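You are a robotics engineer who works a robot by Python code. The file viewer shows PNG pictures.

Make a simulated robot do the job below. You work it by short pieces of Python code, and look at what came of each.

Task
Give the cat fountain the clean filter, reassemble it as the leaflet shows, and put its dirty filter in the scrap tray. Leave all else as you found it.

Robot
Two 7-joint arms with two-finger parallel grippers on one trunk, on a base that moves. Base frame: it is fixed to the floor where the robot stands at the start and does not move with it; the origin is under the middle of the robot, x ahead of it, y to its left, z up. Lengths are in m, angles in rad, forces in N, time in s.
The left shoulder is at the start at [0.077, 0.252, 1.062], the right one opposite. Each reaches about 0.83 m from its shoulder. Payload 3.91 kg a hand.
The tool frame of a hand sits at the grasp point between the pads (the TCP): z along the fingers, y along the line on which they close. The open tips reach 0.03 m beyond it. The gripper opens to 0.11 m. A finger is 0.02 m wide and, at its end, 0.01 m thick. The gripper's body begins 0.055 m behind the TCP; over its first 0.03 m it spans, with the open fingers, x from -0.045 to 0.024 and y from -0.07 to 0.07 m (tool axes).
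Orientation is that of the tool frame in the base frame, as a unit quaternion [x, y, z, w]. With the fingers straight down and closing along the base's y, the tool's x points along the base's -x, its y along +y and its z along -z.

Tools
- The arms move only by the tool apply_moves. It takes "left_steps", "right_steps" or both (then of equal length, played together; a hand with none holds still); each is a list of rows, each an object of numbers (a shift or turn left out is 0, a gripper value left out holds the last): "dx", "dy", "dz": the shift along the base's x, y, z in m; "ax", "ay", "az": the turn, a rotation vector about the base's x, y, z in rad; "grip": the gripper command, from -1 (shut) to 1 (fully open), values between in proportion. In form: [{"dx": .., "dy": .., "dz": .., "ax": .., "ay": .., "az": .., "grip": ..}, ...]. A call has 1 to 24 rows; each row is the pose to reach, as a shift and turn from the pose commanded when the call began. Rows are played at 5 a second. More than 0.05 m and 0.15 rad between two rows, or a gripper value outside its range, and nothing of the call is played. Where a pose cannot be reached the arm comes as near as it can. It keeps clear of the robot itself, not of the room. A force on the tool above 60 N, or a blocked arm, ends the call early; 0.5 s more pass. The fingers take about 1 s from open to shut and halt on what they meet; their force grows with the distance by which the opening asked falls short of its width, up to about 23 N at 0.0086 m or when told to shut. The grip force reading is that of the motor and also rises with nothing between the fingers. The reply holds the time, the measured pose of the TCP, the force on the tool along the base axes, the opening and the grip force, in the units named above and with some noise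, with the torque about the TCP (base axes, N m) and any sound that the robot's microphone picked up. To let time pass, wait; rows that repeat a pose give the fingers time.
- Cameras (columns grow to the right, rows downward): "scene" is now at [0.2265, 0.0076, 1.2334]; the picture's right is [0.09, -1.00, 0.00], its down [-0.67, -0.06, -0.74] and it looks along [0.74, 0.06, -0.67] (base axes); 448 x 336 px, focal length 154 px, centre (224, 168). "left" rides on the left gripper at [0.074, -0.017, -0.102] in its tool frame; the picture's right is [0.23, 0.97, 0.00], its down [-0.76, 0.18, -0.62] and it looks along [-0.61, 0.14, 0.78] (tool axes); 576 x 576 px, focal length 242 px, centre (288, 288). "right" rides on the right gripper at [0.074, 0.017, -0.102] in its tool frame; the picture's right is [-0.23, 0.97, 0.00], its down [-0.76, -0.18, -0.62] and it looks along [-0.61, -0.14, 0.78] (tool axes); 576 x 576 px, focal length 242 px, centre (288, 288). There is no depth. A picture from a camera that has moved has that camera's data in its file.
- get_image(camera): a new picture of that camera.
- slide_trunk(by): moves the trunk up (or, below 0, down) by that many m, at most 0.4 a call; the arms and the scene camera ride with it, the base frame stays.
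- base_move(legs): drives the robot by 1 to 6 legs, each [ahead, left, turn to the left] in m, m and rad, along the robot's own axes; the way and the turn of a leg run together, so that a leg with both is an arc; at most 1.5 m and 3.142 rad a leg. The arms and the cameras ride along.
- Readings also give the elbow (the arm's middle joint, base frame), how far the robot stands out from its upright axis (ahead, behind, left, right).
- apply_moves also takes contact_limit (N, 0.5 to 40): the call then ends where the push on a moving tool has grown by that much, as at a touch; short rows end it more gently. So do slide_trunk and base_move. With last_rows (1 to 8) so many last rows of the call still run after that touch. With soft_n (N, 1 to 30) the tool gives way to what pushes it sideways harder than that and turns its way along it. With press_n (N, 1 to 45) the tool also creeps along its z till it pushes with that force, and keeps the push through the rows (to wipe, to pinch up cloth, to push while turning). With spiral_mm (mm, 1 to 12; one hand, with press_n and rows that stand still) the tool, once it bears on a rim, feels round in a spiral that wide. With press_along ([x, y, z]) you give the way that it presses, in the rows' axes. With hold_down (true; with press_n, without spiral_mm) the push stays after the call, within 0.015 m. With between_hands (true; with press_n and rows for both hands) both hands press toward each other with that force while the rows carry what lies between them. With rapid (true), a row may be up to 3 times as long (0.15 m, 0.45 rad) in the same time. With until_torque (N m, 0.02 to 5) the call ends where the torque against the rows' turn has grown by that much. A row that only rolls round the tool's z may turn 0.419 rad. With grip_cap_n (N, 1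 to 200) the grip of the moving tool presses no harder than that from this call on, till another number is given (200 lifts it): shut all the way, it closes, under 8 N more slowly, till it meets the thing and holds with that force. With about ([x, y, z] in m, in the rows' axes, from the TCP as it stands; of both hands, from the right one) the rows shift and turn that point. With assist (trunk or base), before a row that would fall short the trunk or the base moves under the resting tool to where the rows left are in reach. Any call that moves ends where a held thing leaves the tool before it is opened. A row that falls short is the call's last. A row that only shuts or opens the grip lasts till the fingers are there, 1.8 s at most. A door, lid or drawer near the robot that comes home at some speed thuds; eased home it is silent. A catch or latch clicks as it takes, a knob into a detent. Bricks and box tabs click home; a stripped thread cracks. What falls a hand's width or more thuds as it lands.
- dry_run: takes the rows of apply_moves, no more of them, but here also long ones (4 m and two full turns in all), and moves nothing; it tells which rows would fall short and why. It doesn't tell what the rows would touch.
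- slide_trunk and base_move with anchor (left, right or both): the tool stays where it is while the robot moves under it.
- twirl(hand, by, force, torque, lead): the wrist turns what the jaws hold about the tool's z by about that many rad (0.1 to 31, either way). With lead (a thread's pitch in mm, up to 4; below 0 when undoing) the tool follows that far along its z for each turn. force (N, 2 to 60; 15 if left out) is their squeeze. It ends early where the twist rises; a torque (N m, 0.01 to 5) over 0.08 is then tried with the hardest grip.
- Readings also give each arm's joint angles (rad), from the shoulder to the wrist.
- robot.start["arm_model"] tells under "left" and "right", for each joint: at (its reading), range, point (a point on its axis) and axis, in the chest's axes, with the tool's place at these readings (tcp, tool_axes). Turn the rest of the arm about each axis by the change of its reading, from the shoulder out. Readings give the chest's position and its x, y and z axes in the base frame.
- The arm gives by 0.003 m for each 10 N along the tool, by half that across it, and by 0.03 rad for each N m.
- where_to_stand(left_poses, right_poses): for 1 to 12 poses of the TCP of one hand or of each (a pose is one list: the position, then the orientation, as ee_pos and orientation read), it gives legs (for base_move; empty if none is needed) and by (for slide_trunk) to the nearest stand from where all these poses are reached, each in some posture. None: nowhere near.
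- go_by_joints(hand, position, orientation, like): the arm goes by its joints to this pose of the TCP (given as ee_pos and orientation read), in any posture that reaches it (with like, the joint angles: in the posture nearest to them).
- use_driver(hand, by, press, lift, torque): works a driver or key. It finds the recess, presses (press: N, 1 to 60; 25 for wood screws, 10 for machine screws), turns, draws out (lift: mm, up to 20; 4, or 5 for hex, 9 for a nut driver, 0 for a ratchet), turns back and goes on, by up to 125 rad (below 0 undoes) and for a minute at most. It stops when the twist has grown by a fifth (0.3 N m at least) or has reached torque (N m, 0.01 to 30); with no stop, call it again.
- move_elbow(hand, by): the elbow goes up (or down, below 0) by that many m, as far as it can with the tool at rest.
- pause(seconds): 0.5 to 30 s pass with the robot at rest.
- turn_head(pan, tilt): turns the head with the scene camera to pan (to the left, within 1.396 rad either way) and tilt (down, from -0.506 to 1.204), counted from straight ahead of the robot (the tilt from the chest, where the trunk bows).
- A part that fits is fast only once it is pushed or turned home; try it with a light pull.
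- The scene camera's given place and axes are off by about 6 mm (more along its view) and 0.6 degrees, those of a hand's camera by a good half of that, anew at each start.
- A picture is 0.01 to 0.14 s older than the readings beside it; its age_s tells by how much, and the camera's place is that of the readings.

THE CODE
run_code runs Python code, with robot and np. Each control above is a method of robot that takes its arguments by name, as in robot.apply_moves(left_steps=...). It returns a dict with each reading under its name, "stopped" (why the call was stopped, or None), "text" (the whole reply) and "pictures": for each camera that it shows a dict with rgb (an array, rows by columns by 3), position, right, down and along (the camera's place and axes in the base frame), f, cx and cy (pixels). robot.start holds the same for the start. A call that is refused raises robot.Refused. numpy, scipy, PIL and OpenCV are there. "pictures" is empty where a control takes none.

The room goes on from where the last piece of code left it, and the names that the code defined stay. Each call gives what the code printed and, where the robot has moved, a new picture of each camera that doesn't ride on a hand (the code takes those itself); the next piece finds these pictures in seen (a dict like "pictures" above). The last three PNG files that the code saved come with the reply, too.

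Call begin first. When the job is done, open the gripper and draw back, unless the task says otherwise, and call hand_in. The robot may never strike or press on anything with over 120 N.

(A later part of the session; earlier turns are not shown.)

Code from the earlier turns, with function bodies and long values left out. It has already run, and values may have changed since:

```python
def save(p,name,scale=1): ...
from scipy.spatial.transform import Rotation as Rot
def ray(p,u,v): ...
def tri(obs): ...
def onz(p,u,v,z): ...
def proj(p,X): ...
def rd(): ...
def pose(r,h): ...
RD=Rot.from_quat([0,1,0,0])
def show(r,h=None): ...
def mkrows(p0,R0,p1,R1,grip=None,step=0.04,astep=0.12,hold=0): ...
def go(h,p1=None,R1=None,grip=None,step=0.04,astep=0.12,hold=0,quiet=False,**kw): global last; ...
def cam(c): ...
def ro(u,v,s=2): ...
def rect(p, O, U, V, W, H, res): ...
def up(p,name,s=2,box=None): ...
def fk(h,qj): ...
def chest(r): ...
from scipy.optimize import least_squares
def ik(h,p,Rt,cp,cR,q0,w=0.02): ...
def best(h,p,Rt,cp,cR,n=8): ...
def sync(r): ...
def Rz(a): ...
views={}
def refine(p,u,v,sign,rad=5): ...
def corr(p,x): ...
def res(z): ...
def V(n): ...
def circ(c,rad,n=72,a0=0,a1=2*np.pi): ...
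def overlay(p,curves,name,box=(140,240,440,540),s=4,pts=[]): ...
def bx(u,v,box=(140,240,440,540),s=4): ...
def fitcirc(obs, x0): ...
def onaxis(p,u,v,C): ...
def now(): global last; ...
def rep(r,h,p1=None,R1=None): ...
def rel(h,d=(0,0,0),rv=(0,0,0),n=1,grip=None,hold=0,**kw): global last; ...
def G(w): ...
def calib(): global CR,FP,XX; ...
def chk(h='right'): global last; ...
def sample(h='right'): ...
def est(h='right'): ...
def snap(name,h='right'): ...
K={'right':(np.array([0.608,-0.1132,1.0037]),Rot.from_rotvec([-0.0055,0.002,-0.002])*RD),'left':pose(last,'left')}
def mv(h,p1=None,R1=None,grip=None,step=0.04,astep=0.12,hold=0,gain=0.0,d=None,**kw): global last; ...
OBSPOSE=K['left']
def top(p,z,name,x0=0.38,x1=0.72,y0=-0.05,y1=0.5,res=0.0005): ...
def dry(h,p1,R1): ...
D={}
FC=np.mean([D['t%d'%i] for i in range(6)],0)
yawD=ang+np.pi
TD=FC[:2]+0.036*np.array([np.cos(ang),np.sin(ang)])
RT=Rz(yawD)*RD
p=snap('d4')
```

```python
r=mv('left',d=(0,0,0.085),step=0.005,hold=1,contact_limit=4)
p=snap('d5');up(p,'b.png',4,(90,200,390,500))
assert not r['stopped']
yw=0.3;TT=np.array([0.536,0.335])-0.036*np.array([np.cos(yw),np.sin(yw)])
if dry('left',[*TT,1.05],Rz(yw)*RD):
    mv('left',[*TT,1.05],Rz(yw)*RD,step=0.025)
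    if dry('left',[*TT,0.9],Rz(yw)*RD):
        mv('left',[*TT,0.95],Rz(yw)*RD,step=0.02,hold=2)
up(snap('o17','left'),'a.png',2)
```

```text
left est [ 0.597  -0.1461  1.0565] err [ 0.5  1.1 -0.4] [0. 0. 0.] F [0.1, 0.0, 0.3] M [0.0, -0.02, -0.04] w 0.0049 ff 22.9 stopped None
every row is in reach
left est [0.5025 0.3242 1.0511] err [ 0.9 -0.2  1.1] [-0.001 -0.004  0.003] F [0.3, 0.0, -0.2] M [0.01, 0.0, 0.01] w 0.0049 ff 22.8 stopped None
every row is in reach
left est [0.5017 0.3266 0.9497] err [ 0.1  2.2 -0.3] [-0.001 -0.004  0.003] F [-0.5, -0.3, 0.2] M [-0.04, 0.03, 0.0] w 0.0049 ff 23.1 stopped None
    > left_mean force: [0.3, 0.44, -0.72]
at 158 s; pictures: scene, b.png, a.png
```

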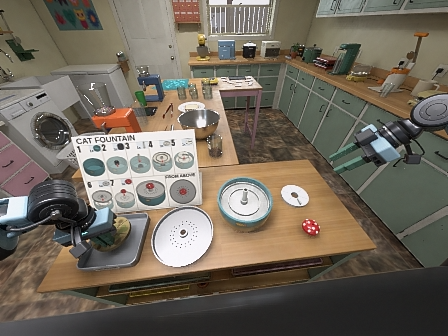

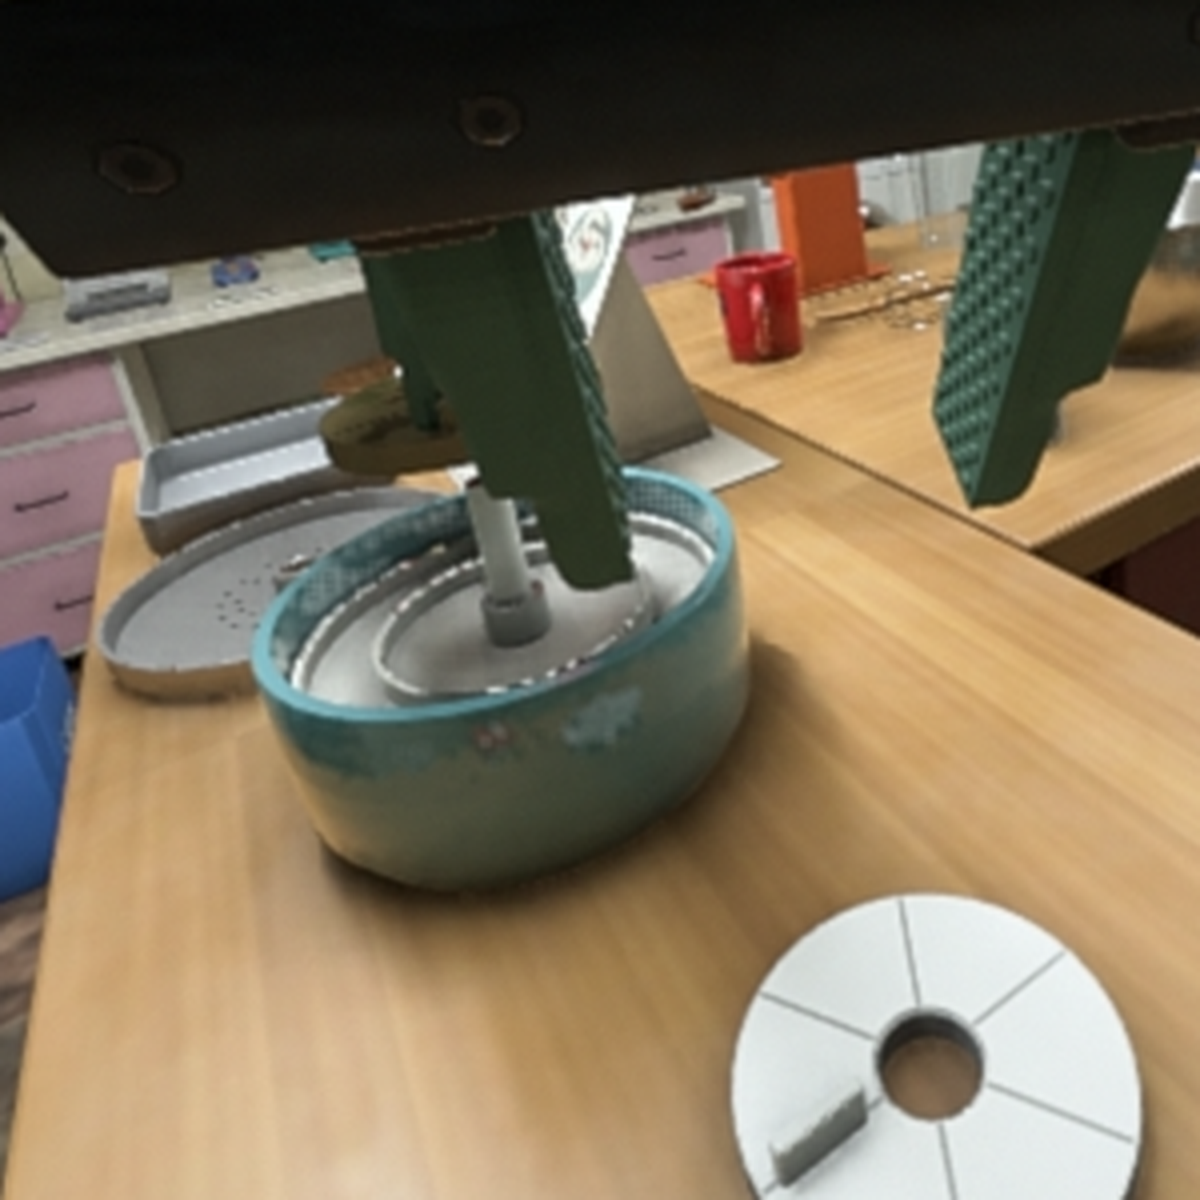

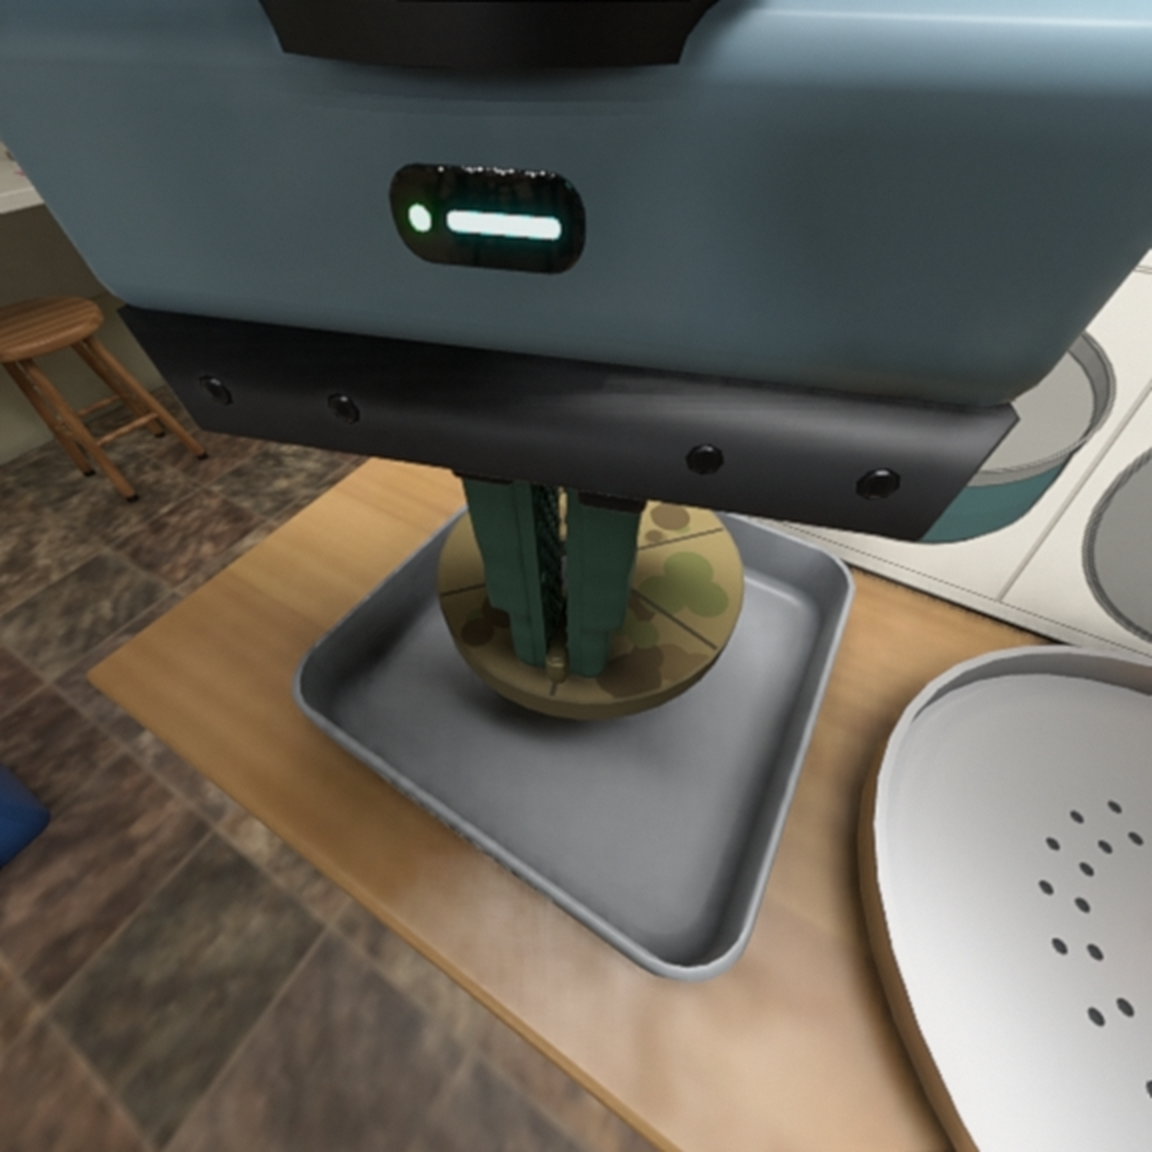

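```python
mv('left',[*TT,0.918],step=0.01,contact_limit=4)
r=mv('left',[*TT,0.893],step=0.0015,contact_limit=2.2)
r=robot.pause(seconds=0.6);last=r;rep(r,'left')
up(snap('o18','left'),'a.png',2)
```

```text
left est [0.5037 0.3253 0.918 ] err [2.1 0.9 0. ] [-0.002 -0.002  0.003] F [0.4, 0.9, -0.4] M [0.04, 0.02, -0.04] w 0.0049 ff 22.7 stopped None
left est [0.5024 0.3251 0.9081] err [ 0.8  0.7 15.1] [-0.001 -0.004  0.003] F [0.2, 0.3, -1.0] M [0.07, -0.03, 0.0] w 0.0049 ff 23.8 stopped stopped in row 9 (left hand): the force on the tool changed by as much as was asked; the commanded pose now lies on the row's line, as far along as the tool got
    > stopped in row 9 (left hand): the force on the tool changed by as much as was asked; the commanded pose now lies on the row's line, as far along as the tool got
left pos [0.5024 0.3252 0.9081]  F [-0.4, -0.5, -0.3] M [0.03, 0.01, -0.03] w 0.0049 ff 22.7 stopped None
    > left_mean force: [-0.47, -0.12, 0.07]
    > right_mean force: [0.02, 0.32, 0.21]
at 163 s; pictures: scene, a.png
```

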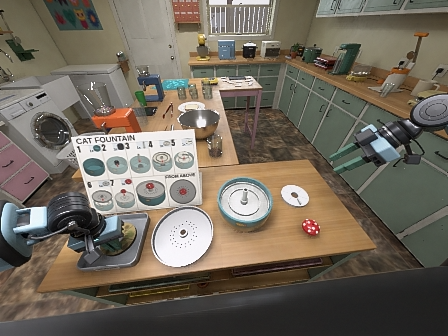

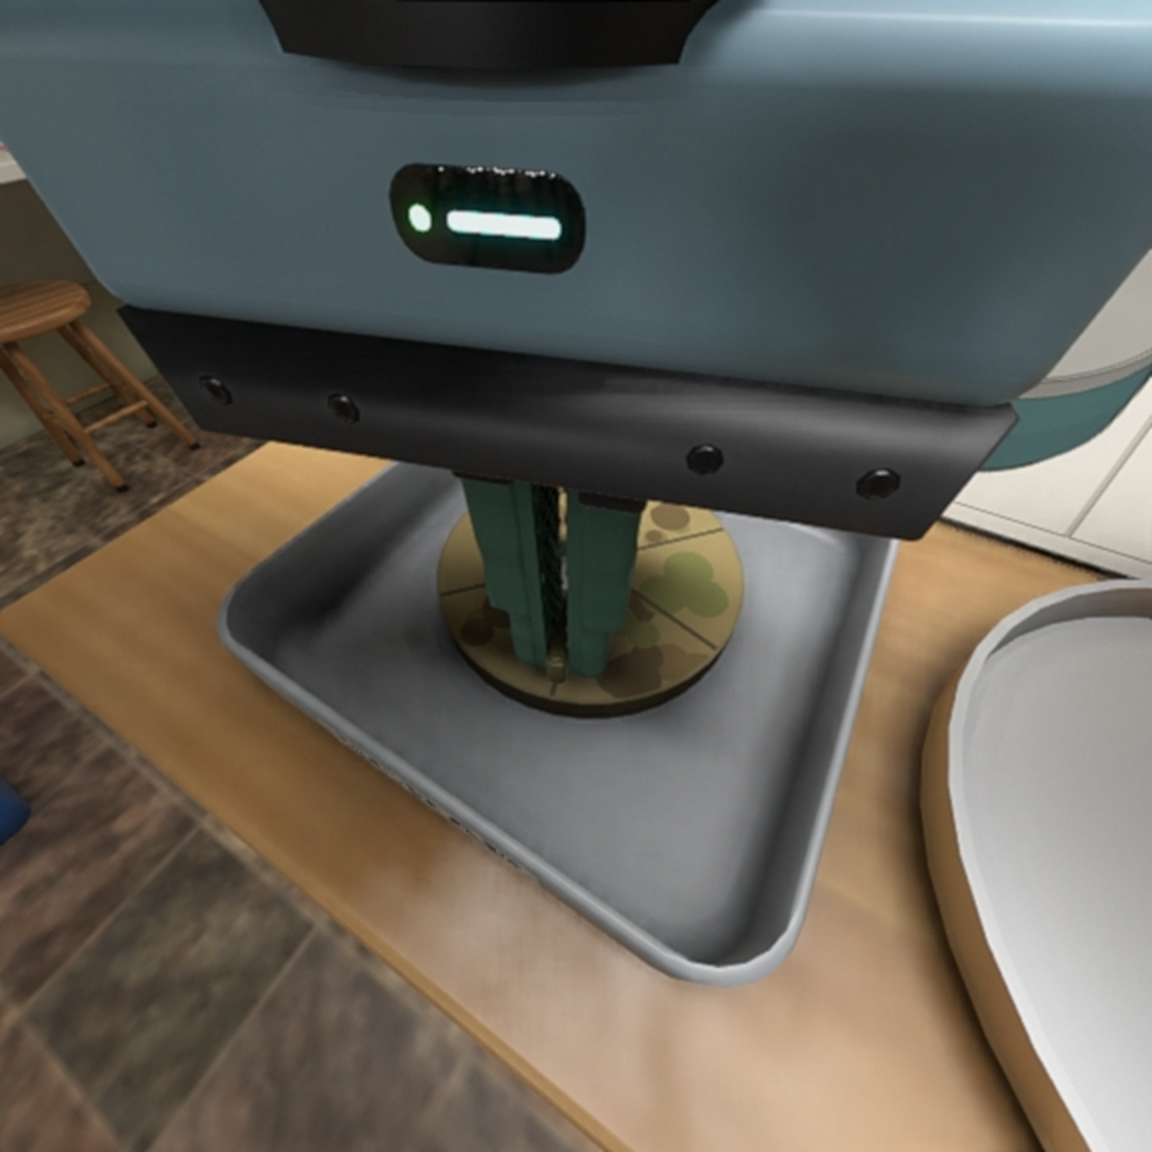

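```python
mv('left',grip=G(0.03),hold=3)
mv('left',d=(0,0,0.04),step=0.02)
mv('left',[0.54,0.33,1.08],grip=1.0,hold=1)
up(snap('o19','left'),'a.png',2)
mv('right',[0.61,-0.30,1.08],Rz(1.2)*RD)
mv('right',[0.61,-0.125,1.04],Rz(yawD)*RD,hold=2,gain=0.5)
p=snap('e0')
overlay(V('e0'),[circ([*FC[:2],0.9273],0.0555),circ(D['tube'],0.009,30)],'b.png')
```

```text
left est [0.5024 0.3252 0.9081] err [0.  0.1 0. ] [0. 0. 0.] F [0.0, -0.2, 0.1] M [0.02, 0.0, -0.02] w 0.0302 ff 0.1 stopped None
    > left_mean force: [0.0, 0.42, -0.06]
left est [0.5011 0.3249 0.9468] err [-1.3 -0.2 -1.3] [ 0.    -0.002  0.   ] F [0.5, 0.7, 0.1] M [0.02, -0.02, 0.03] w 0.0302 ff 0.1 stopped None
left est [0.5423 0.3308 1.0801] err [2.3 0.8 0.1] [-0.002 -0.002 -0.   ] F [-0.5, 0.4, 0.6] M [0.01, -0.01, 0.0] w 0.11 ff 0.0 stopped None
right est [ 0.6092 -0.299   1.0812] err [-0.8  1.   1.2] [-0.002 -0.001  0.002] F [0.3, 0.1, -0.8] M [0.0, 0.0, -0.01] w 0.0507 ff 0.1 stopped None
right est [ 0.6077 -0.1242  1.0398] err [-2.3  0.8 -0.2] [0.002 0.001 0.007] F [-0.4, 0.3, 0.5] M [-0.01, 0.0, 0.02] w 0.0507 ff 0.0 stopped None
    > right_mean force: [0.35, 0.34, 0.18]
at 169 s; pictures: scene, a.png, b.png
```

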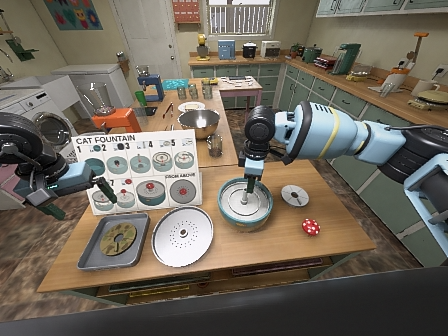

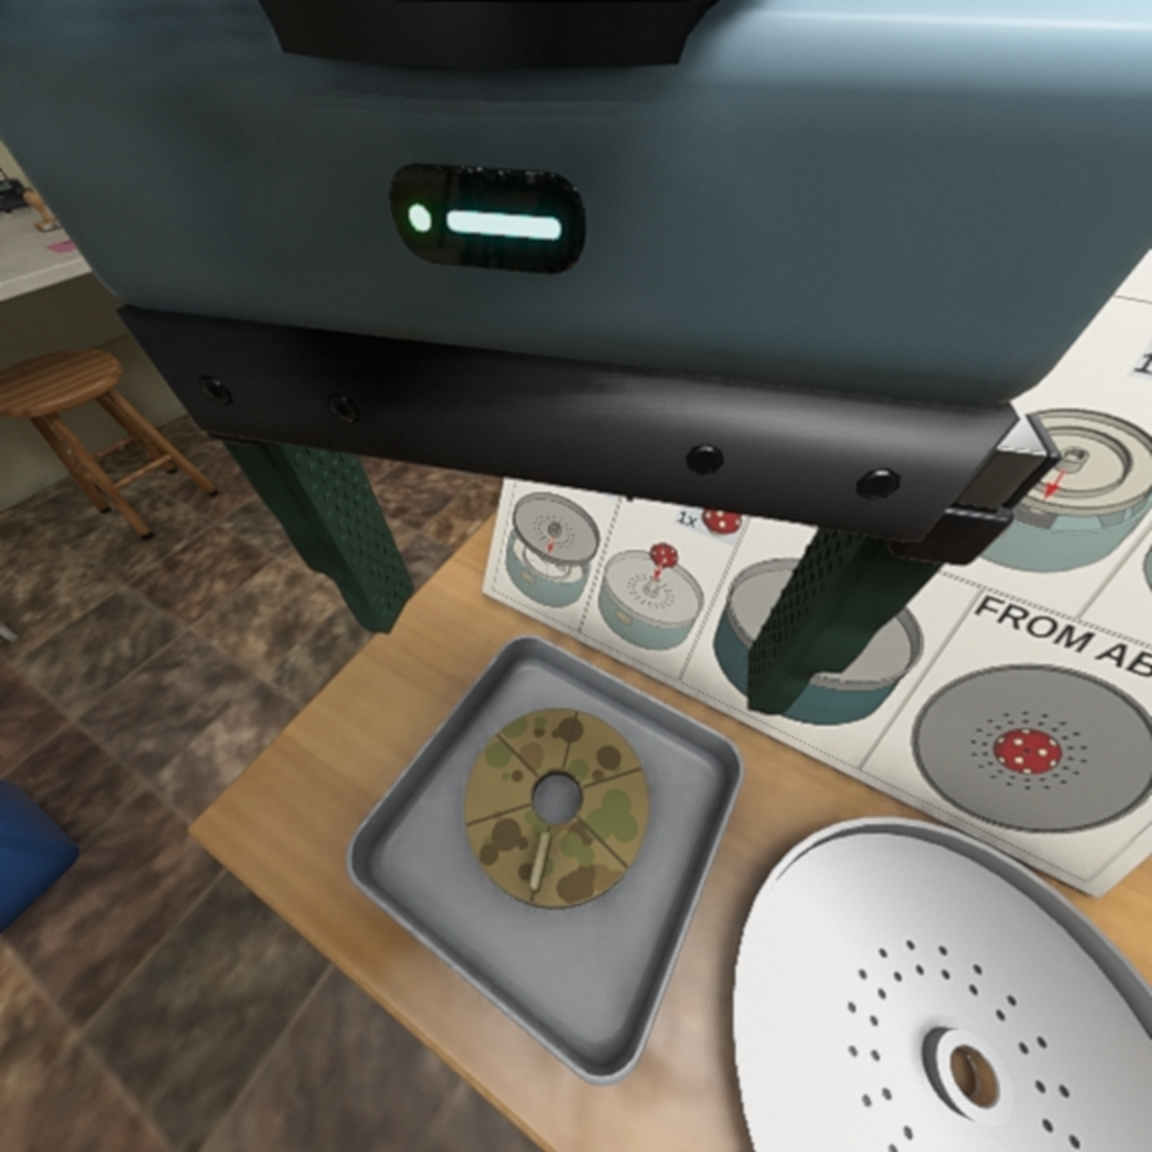

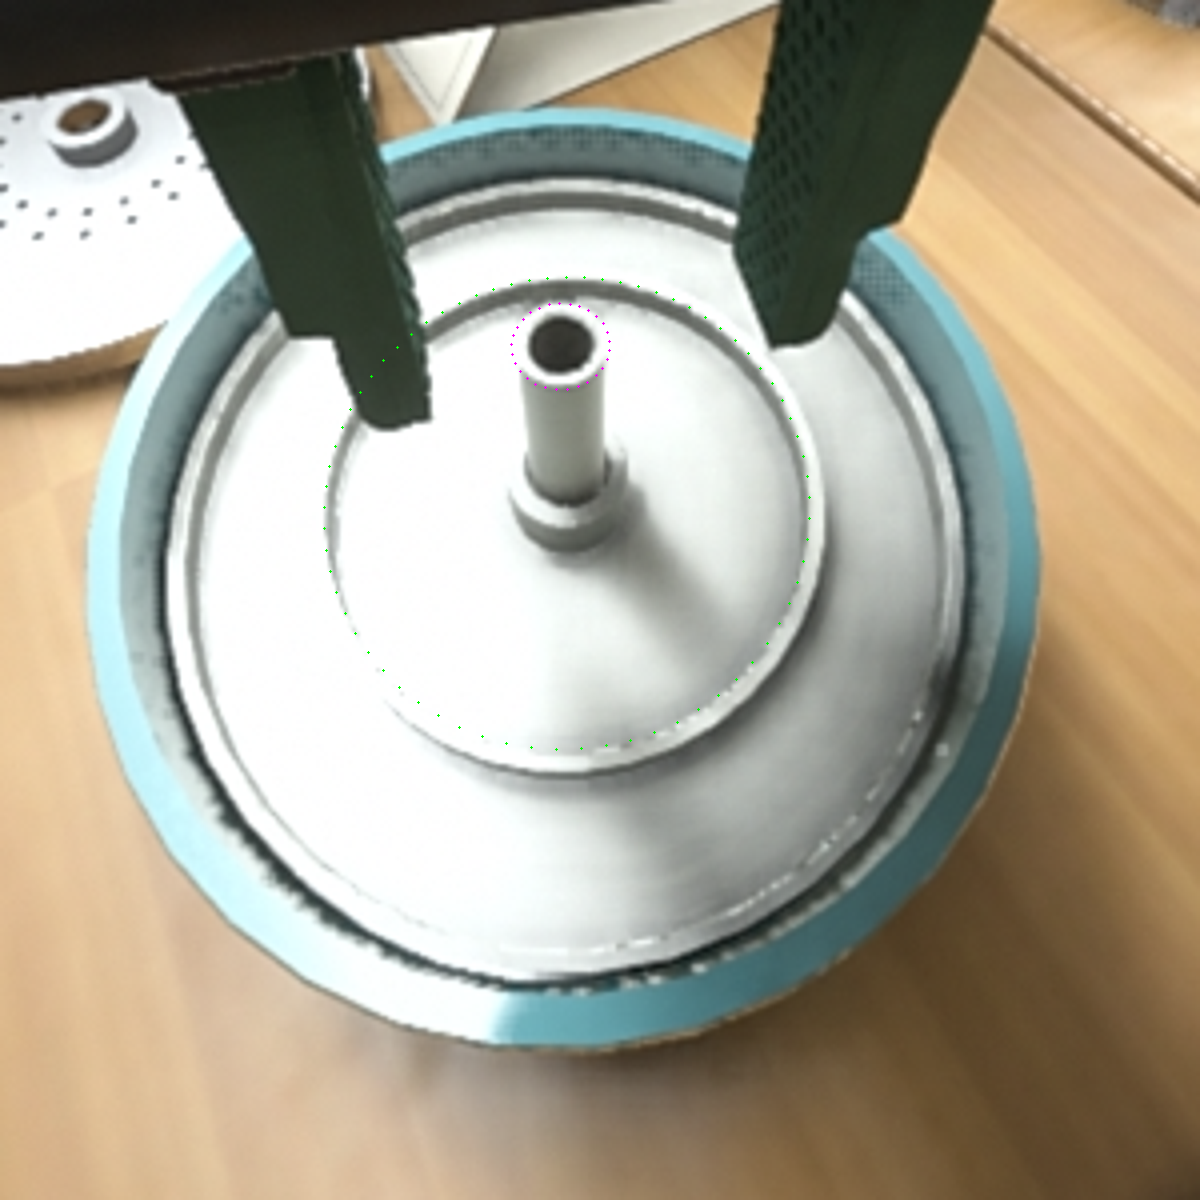

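```python
RC=Rz(0.012)*RD;TC=np.array([0.6104,-0.3417])
mv('right',[*TC,1.04],RC,grip=G(0.022),gain=0.3)
mv('right',[*TC,0.96],RC,step=0.03,hold=1,gain=0.3)
p=snap('g0');top(V('g0'),0.8717,'b.png',0.57,0.73,-0.42,-0.26,0.00016)
mv('right',[*TC,0.916],RC,step=0.012,hold=2,gain=0.3)
p=snap('g1');up(p,'a.png',6,(190,220,390,420))
```

```text
right est [ 0.6093 -0.3418  1.0404] err [-1.1 -0.1  0.4] [ 0.002 -0.002  0.   ] F [0.8, 0.8, 0.7] M [0.0, 0.01, 0.0] w 0.0222 ff 0.0 stopped None
right est [ 0.611  -0.3402  0.9598] err [ 0.6  1.5 -0.2] [ 0.001 -0.002  0.002] F [-0.2, 0.0, -0.3] M [-0.04, 0.04, 0.01] w 0.0222 ff 0.0 stopped None
right est [ 0.61   -0.3426  0.916 ] err [-0.4 -0.9 -0. ] [ 0.    -0.003  0.003] F [-0.6, -0.2, 0.3] M [-0.01, -0.02, -0.02] w 0.0222 ff 0.2 stopped None
    > right_mean force: [-0.14, -0.06, -0.17]
at 175 s; pictures: scene, b.png, a.png
```

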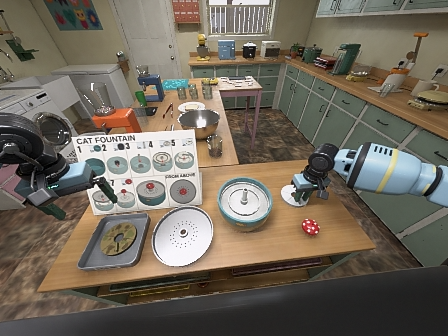

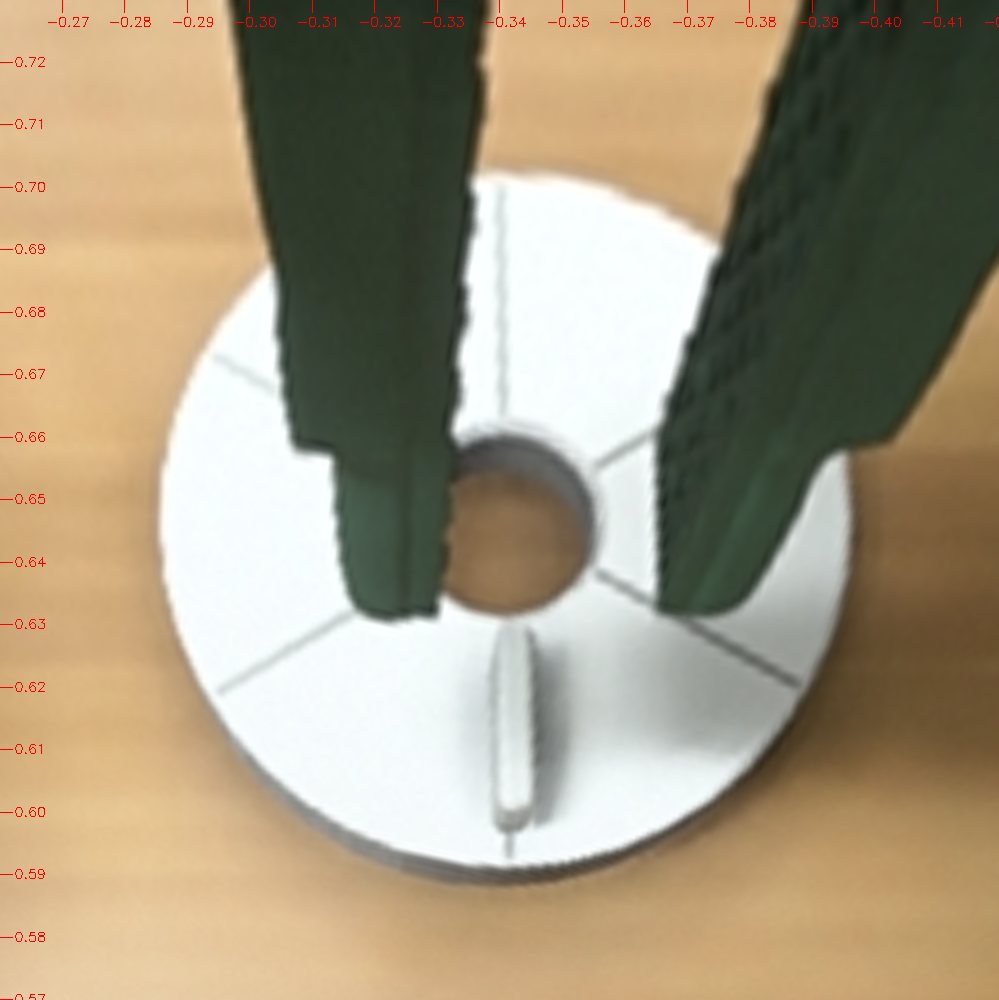

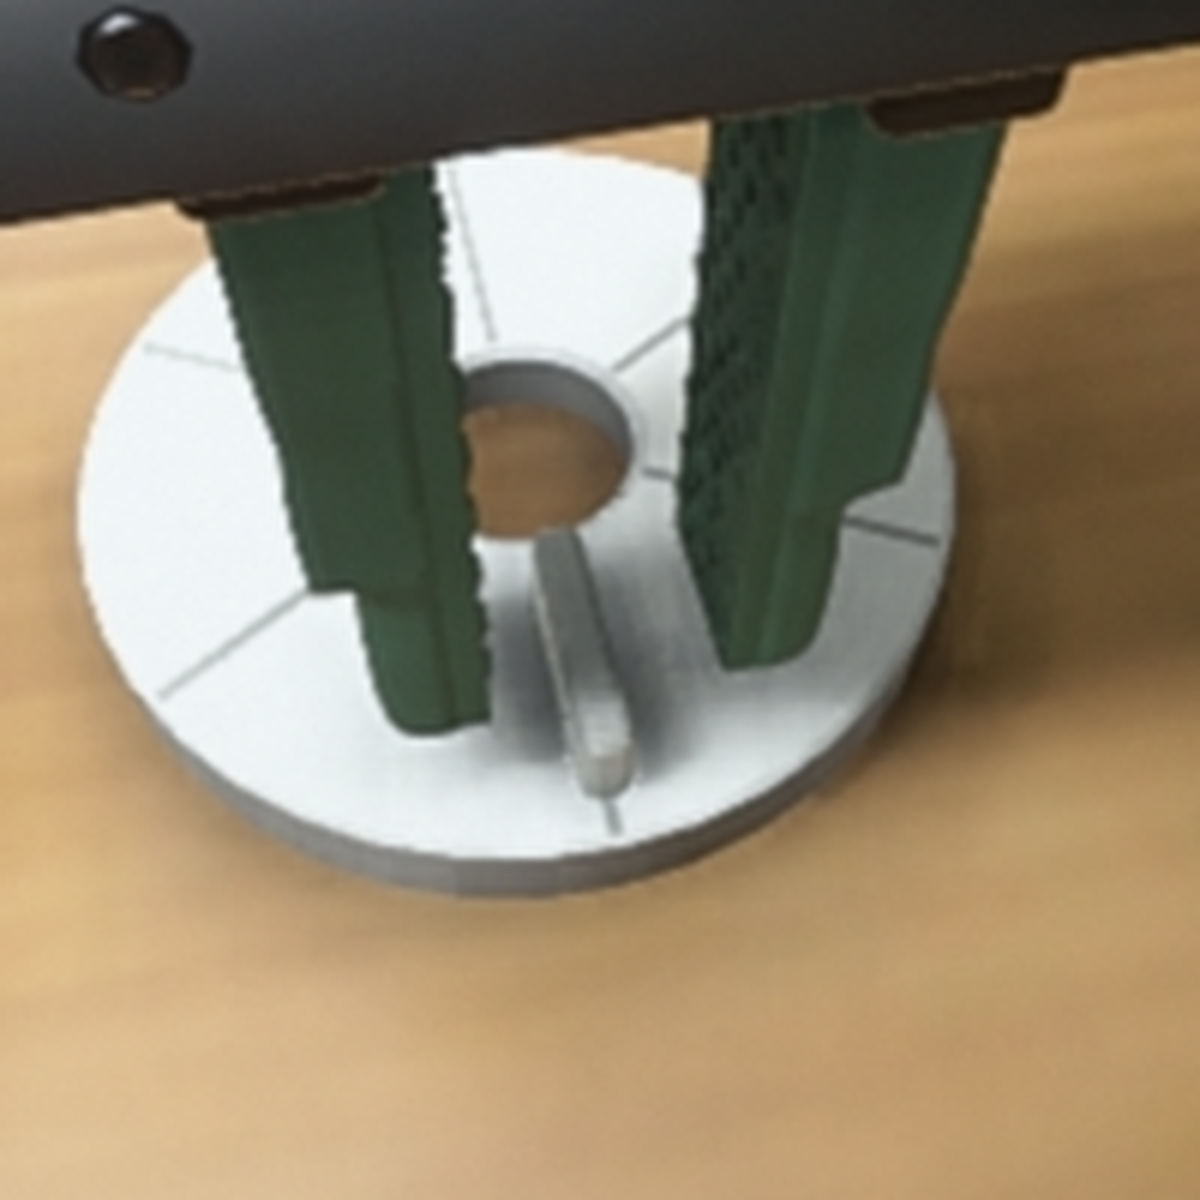

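```python
mv('right',d=(0,0.0006,0),hold=1)
kk=K['right']
r=mv('right',d=(0,0,-0.02),step=0.0012,contact_limit=2.0)
K['right']=(np.r_[kk[0][:2],K['right'][0][2]],kk[1])
mv('right',d=(0,0,0.001),hold=1)
mv('right',grip=G(0.012),hold=2)
mv('right',grip=-1,hold=4,grip_cap_n=200)
p=snap('g2');print(p['tcp'])
mv('right',d=(0,0,0.03),step=0.006,hold=2)
p=snap('g3');up(p,'a.png',6,(190,220,390,420))
up(views['g2'],'b.png',6,(190,220,390,420))
```

```text
right est [ 0.6102 -0.3417  0.9166] err [-0.1 -0.3  0.6] [ 0.001 -0.001  0.001] F [-0.3, 0.7, 0.0] M [0.01, 0.03, 0.03] w 0.0222 ff 0.0 stopped None
right est [ 0.6107 -0.3412  0.9014] err [0.4 0.2 5.4] [ 0.001 -0.001  0.001] F [0.1, 0.0, -0.5] M [-0.01, -0.03, 0.01] w 0.0222 ff 0.0 stopped stopped in row 15 (right hand): the force on the tool changed by as much as was asked; the commanded pose now lies on the row's line, as far along as the tool got
    > stopped in row 15 (right hand): the force on the tool changed by as much as was asked; the commanded pose now lies on the row's line, as far along as the tool got
right est [ 0.6107 -0.3416  0.9025] err [ 0.5 -0.2  0.1] [ 0.    -0.001  0.002] F [0.4, -0.1, 1.2] M [0.03, -0.02, -0.03] w 0.0222 ff 0.0 stopped None
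right est [ 0.6106 -0.3415  0.9026] err [ 0.4 -0.2  0.1] [ 0.    -0.001  0.002] F [-0.6, 0.4, -0.9] M [0.0, 0.03, 0.03] w 0.0126 ff 0.0 stopped None
    > right_mean force: [0.02, 0.22, 0.18]
right est [ 0.6107 -0.3416  0.9026] err [ 0.4 -0.2  0.1] [ 0.    -0.002  0.002] F [-0.4, 0.3, 0.1] M [0.02, 0.0, 0.01] w 0.0047 ff 22.8 stopped None
    > right_mean force: [-0.16, -0.08, 0.02]
[ 0.6107 -0.3416  0.9026]
right est [ 0.6103 -0.3413  0.9323] err [ 0.1  0.1 -0.1] [ 0.001 -0.002  0.001] F [0.6, -0.9, 0.1] M [-0.02, 0.0, -0.02] w 0.0047 ff 23.0 stopped None
    > right_mean force: [-0.32, -0.32, -0.01]
at 183 s; pictures: scene, a.png, b.png
```

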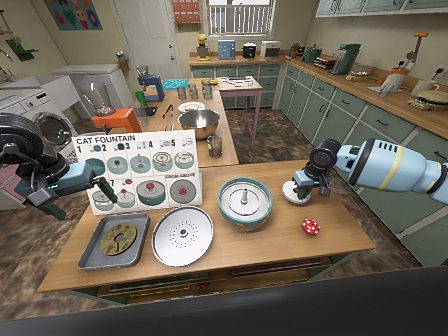

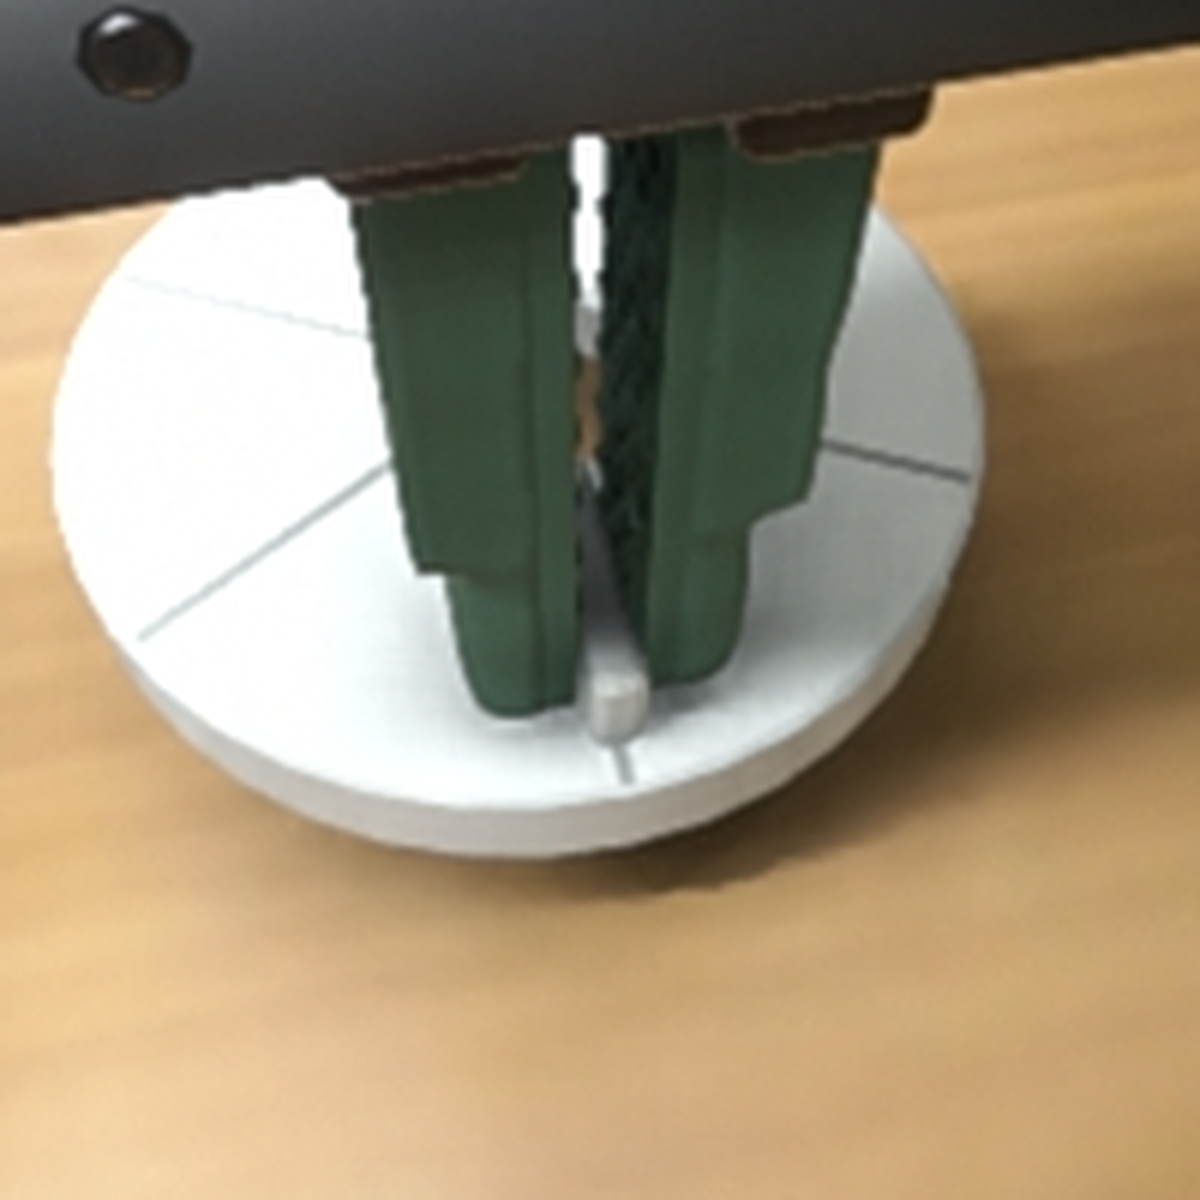

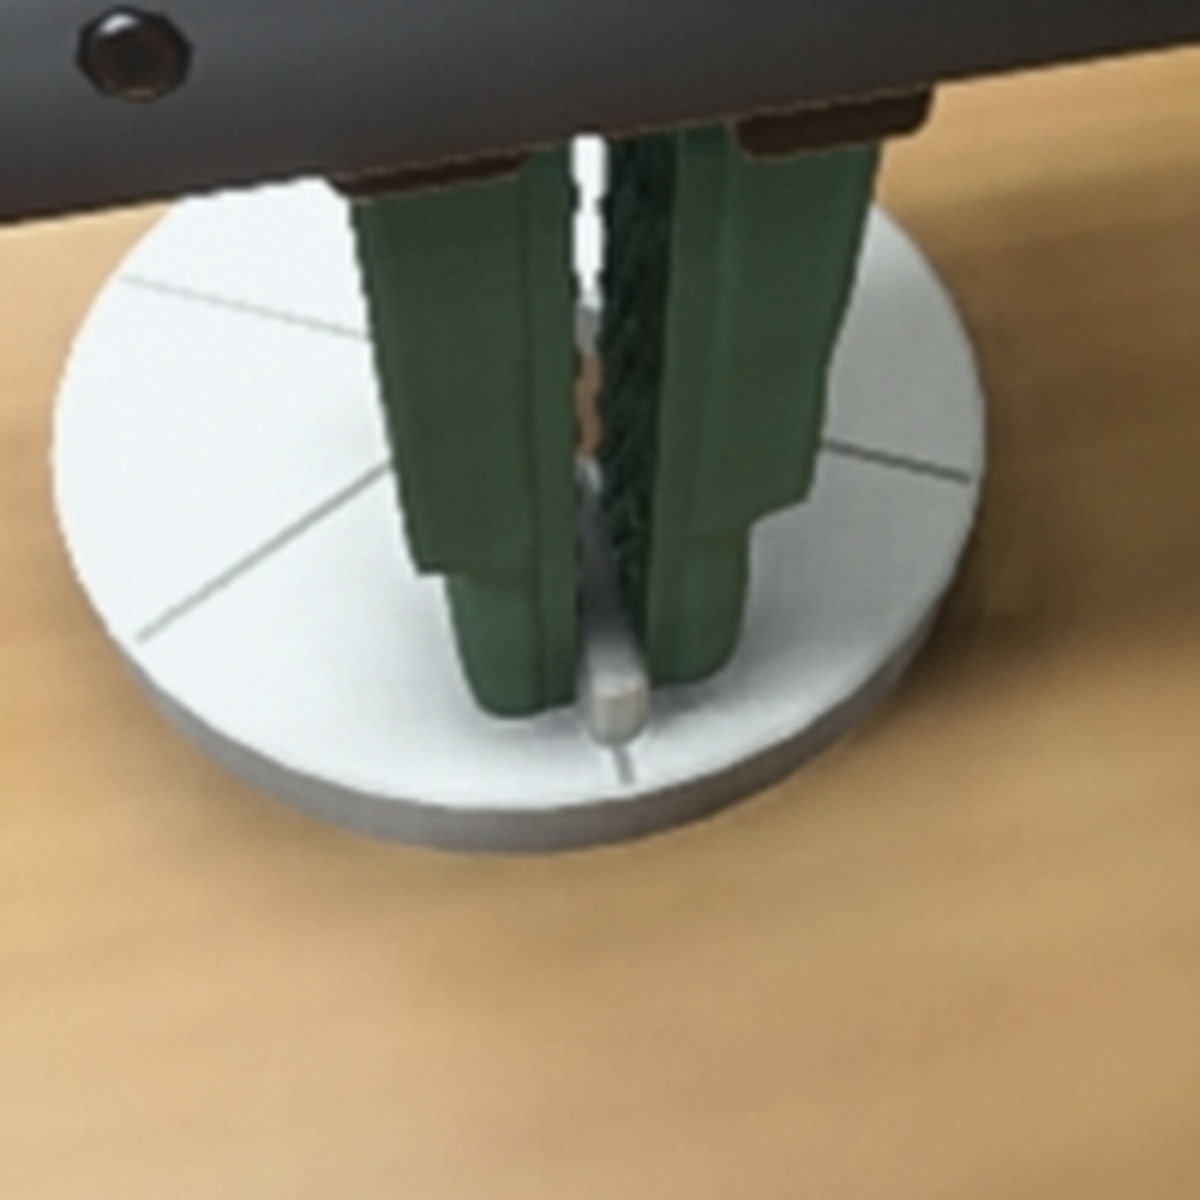

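```python
b6=(190,220,390,420)
p=V('g2');Q=np.array([onz(p,*bx(u,v,b6,6),0.8717) for u,v in [(628,782),(969,479),(122,277),(139,638)]]);print(Q)
cen=(Q[1]+Q[2])/2;print(cen,np.linalg.norm(Q-cen,axis=1))
x,e=fitcirc([(p,[bx(u,v,b6,6) for u,v in [(51,460),(173,198),(985,420),(875,202),(510,807),(250,736),(800,722)]])],[0.646,-0.341,0.8717,0.0555]) if False else (None,None)
E=np.array([onz(p,*bx(u,v,b6,6),0.8717) for u,v in [(51,460),(173,198),(985,420),(875,202),(510,807),(250,736),(800,722)]])
s=least_squares(lambda x:np.linalg.norm(E[:,:2]-x[:2],axis=1)-x[2],[0.646,-0.341,0.055]);print(s.x,s.fun)
fT=views['g2']['R'].inv().apply(np.r_[(cen[:2]+s.x[:2])/2,0.8717]-views['g2']['tcp']);print('filter in tool',fT)
TF=np.r_[FC[:2],0.9273]-RT.apply(fT);print(TF)
mv('right',[*TC,1.06],RC,step=0.03)
mv('right',[*TF[:2],1.06],RT,step=0.025,astep=0.1,hold=1,gain=0.4)
tp,tR=[0.585,0.16,1.10],Rz(-0.6)*Rot.from_rotvec([0,-0.5,0])*RD
if dry('left',tp,tR):
    mv('left',tp,tR)
    if dry('left',*OBSPOSE): mv('left',*OBSPOSE,hold=1)
up(snap('o20','left'),'a.png',4,(140,200,440,500))
```

```text
[[ 0.5924 -0.3417  0.8717]
 [ 0.6201 -0.3881  0.8717]
 [ 0.6732 -0.2939  0.8717]
 [ 0.6189 -0.295   0.8717]]
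[ 0.6467 -0.341   0.8717] [0.0543 0.0541 0.0541 0.0537]
[ 0.6474 -0.3408  0.0557] [-0.0003  0.0005  0.0001 -0.0004  0.0006 -0.0007  0.0002]
filter in tool [-0.0363  0.0002  0.031 ]
[ 0.597  -0.1465  0.9583]
right est [ 0.6079 -0.3422  1.0594] err [-2.5 -0.5 -0.6] [ 0.001 -0.001  0.002] F [-0.3, 0.1, -0.4] M [0.0, 0.0, 0.02] w 0.0047 ff 22.9 stopped None
right est [ 0.5973 -0.146   1.0599] err [ 0.2  0.4 -0.1] [-0.004  0.001 -0.004] F [0.6, 0.5, -0.8] M [0.01, -0.01, 0.02] w 0.0047 ff 23.0 stopped None
every row is in reach
left est [0.5868 0.1592 1.0984] err [ 1.8 -0.8 -1.6] [ 0.001 -0.002 -0.003] F [-0.6, -0.2, -0.4] M [-0.01, 0.0, 0.03] w 0.11 ff 0.0 stopped None
every row is in reach
left est [0.5212 0.0406 1.0383] err [ 0.5 -0.7  0.5] [-0.004 -0.001 -0.002] F [-0.4, 0.0, 0.0] M [-0.04, 0.01, 0.02] w 0.11 ff 0.0 stopped None
at 192 s; pictures: scene, a.png
```

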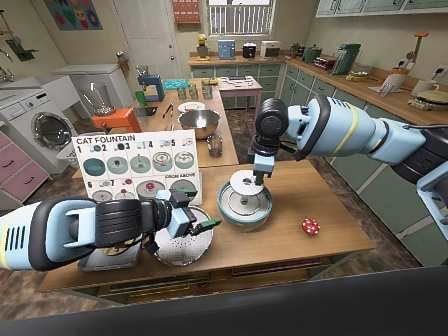

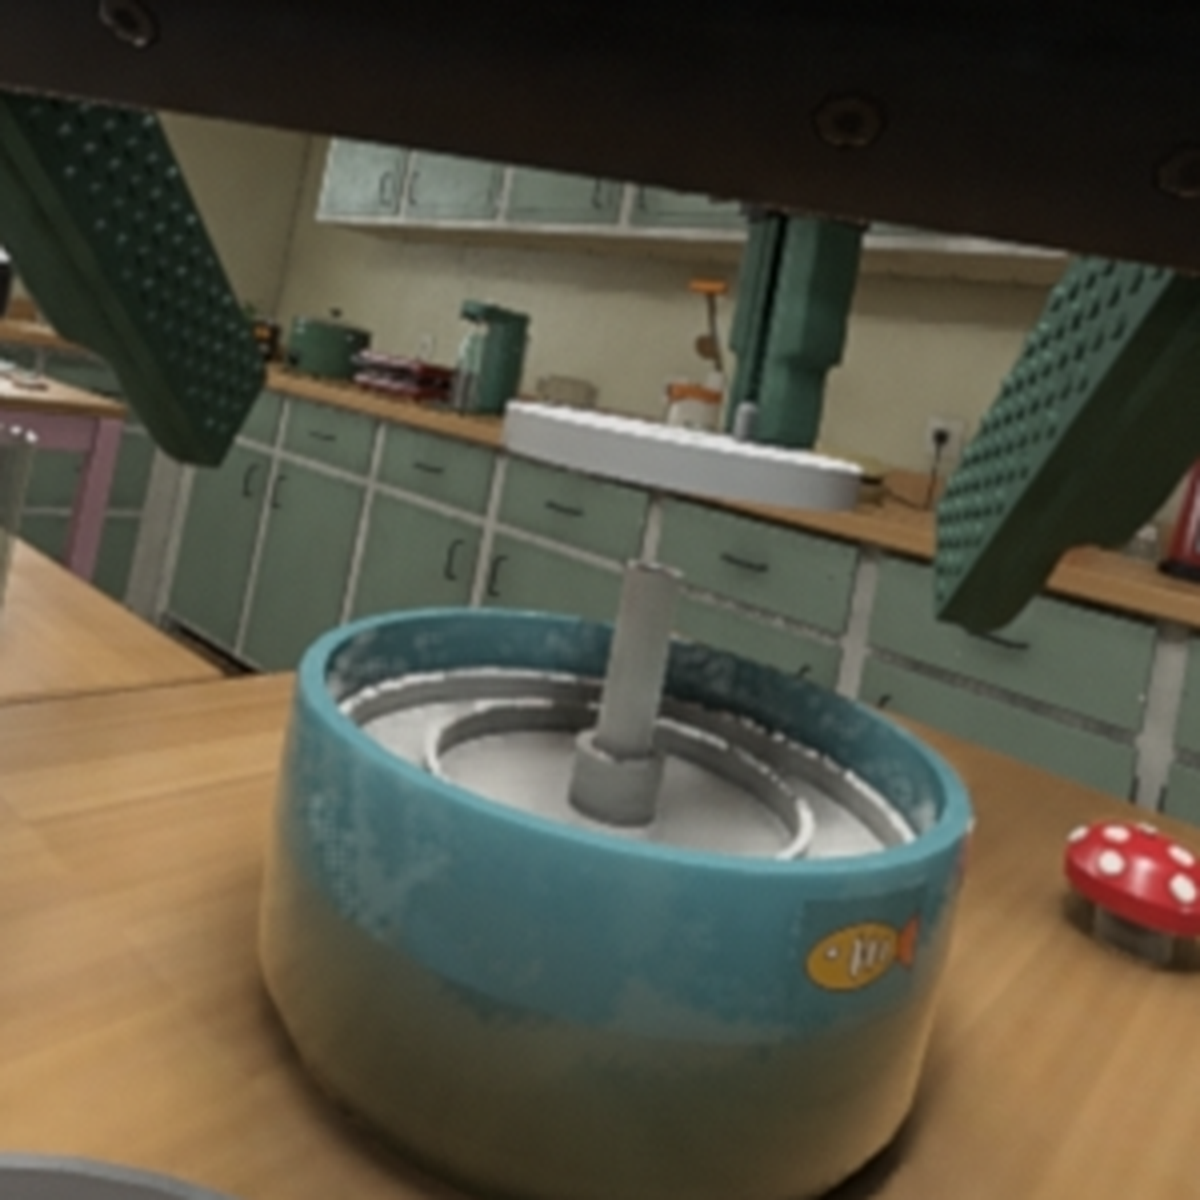

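```python
r=mv('right',[*TF[:2],0.982],RT,step=0.005,hold=2,contact_limit=2.5)
p=snap('g4')
overlay(V('g4'),[circ([*FC[:2],0.9273],0.0565),circ([*FC[:2],0.9273],0.060),circ(p['tcp']+p['R'].apply(fT),0.0557)],'b.png',box=(140,200,440,500))
up(snap('o21','left'),'a.png',6,(200,290,400,490))
```

```text
right est [ 0.5963 -0.1462  0.9807] err [-0.7  0.3 -1.3] [-0.    -0.001  0.001] F [-0.2, -0.2, 0.8] M [0.0, -0.01, 0.02] w 0.0047 ff 23.0 stopped None
    > right_mean force: [0.47, -0.01, -0.24]
at 195 s; pictures: scene, b.png, a.png
```

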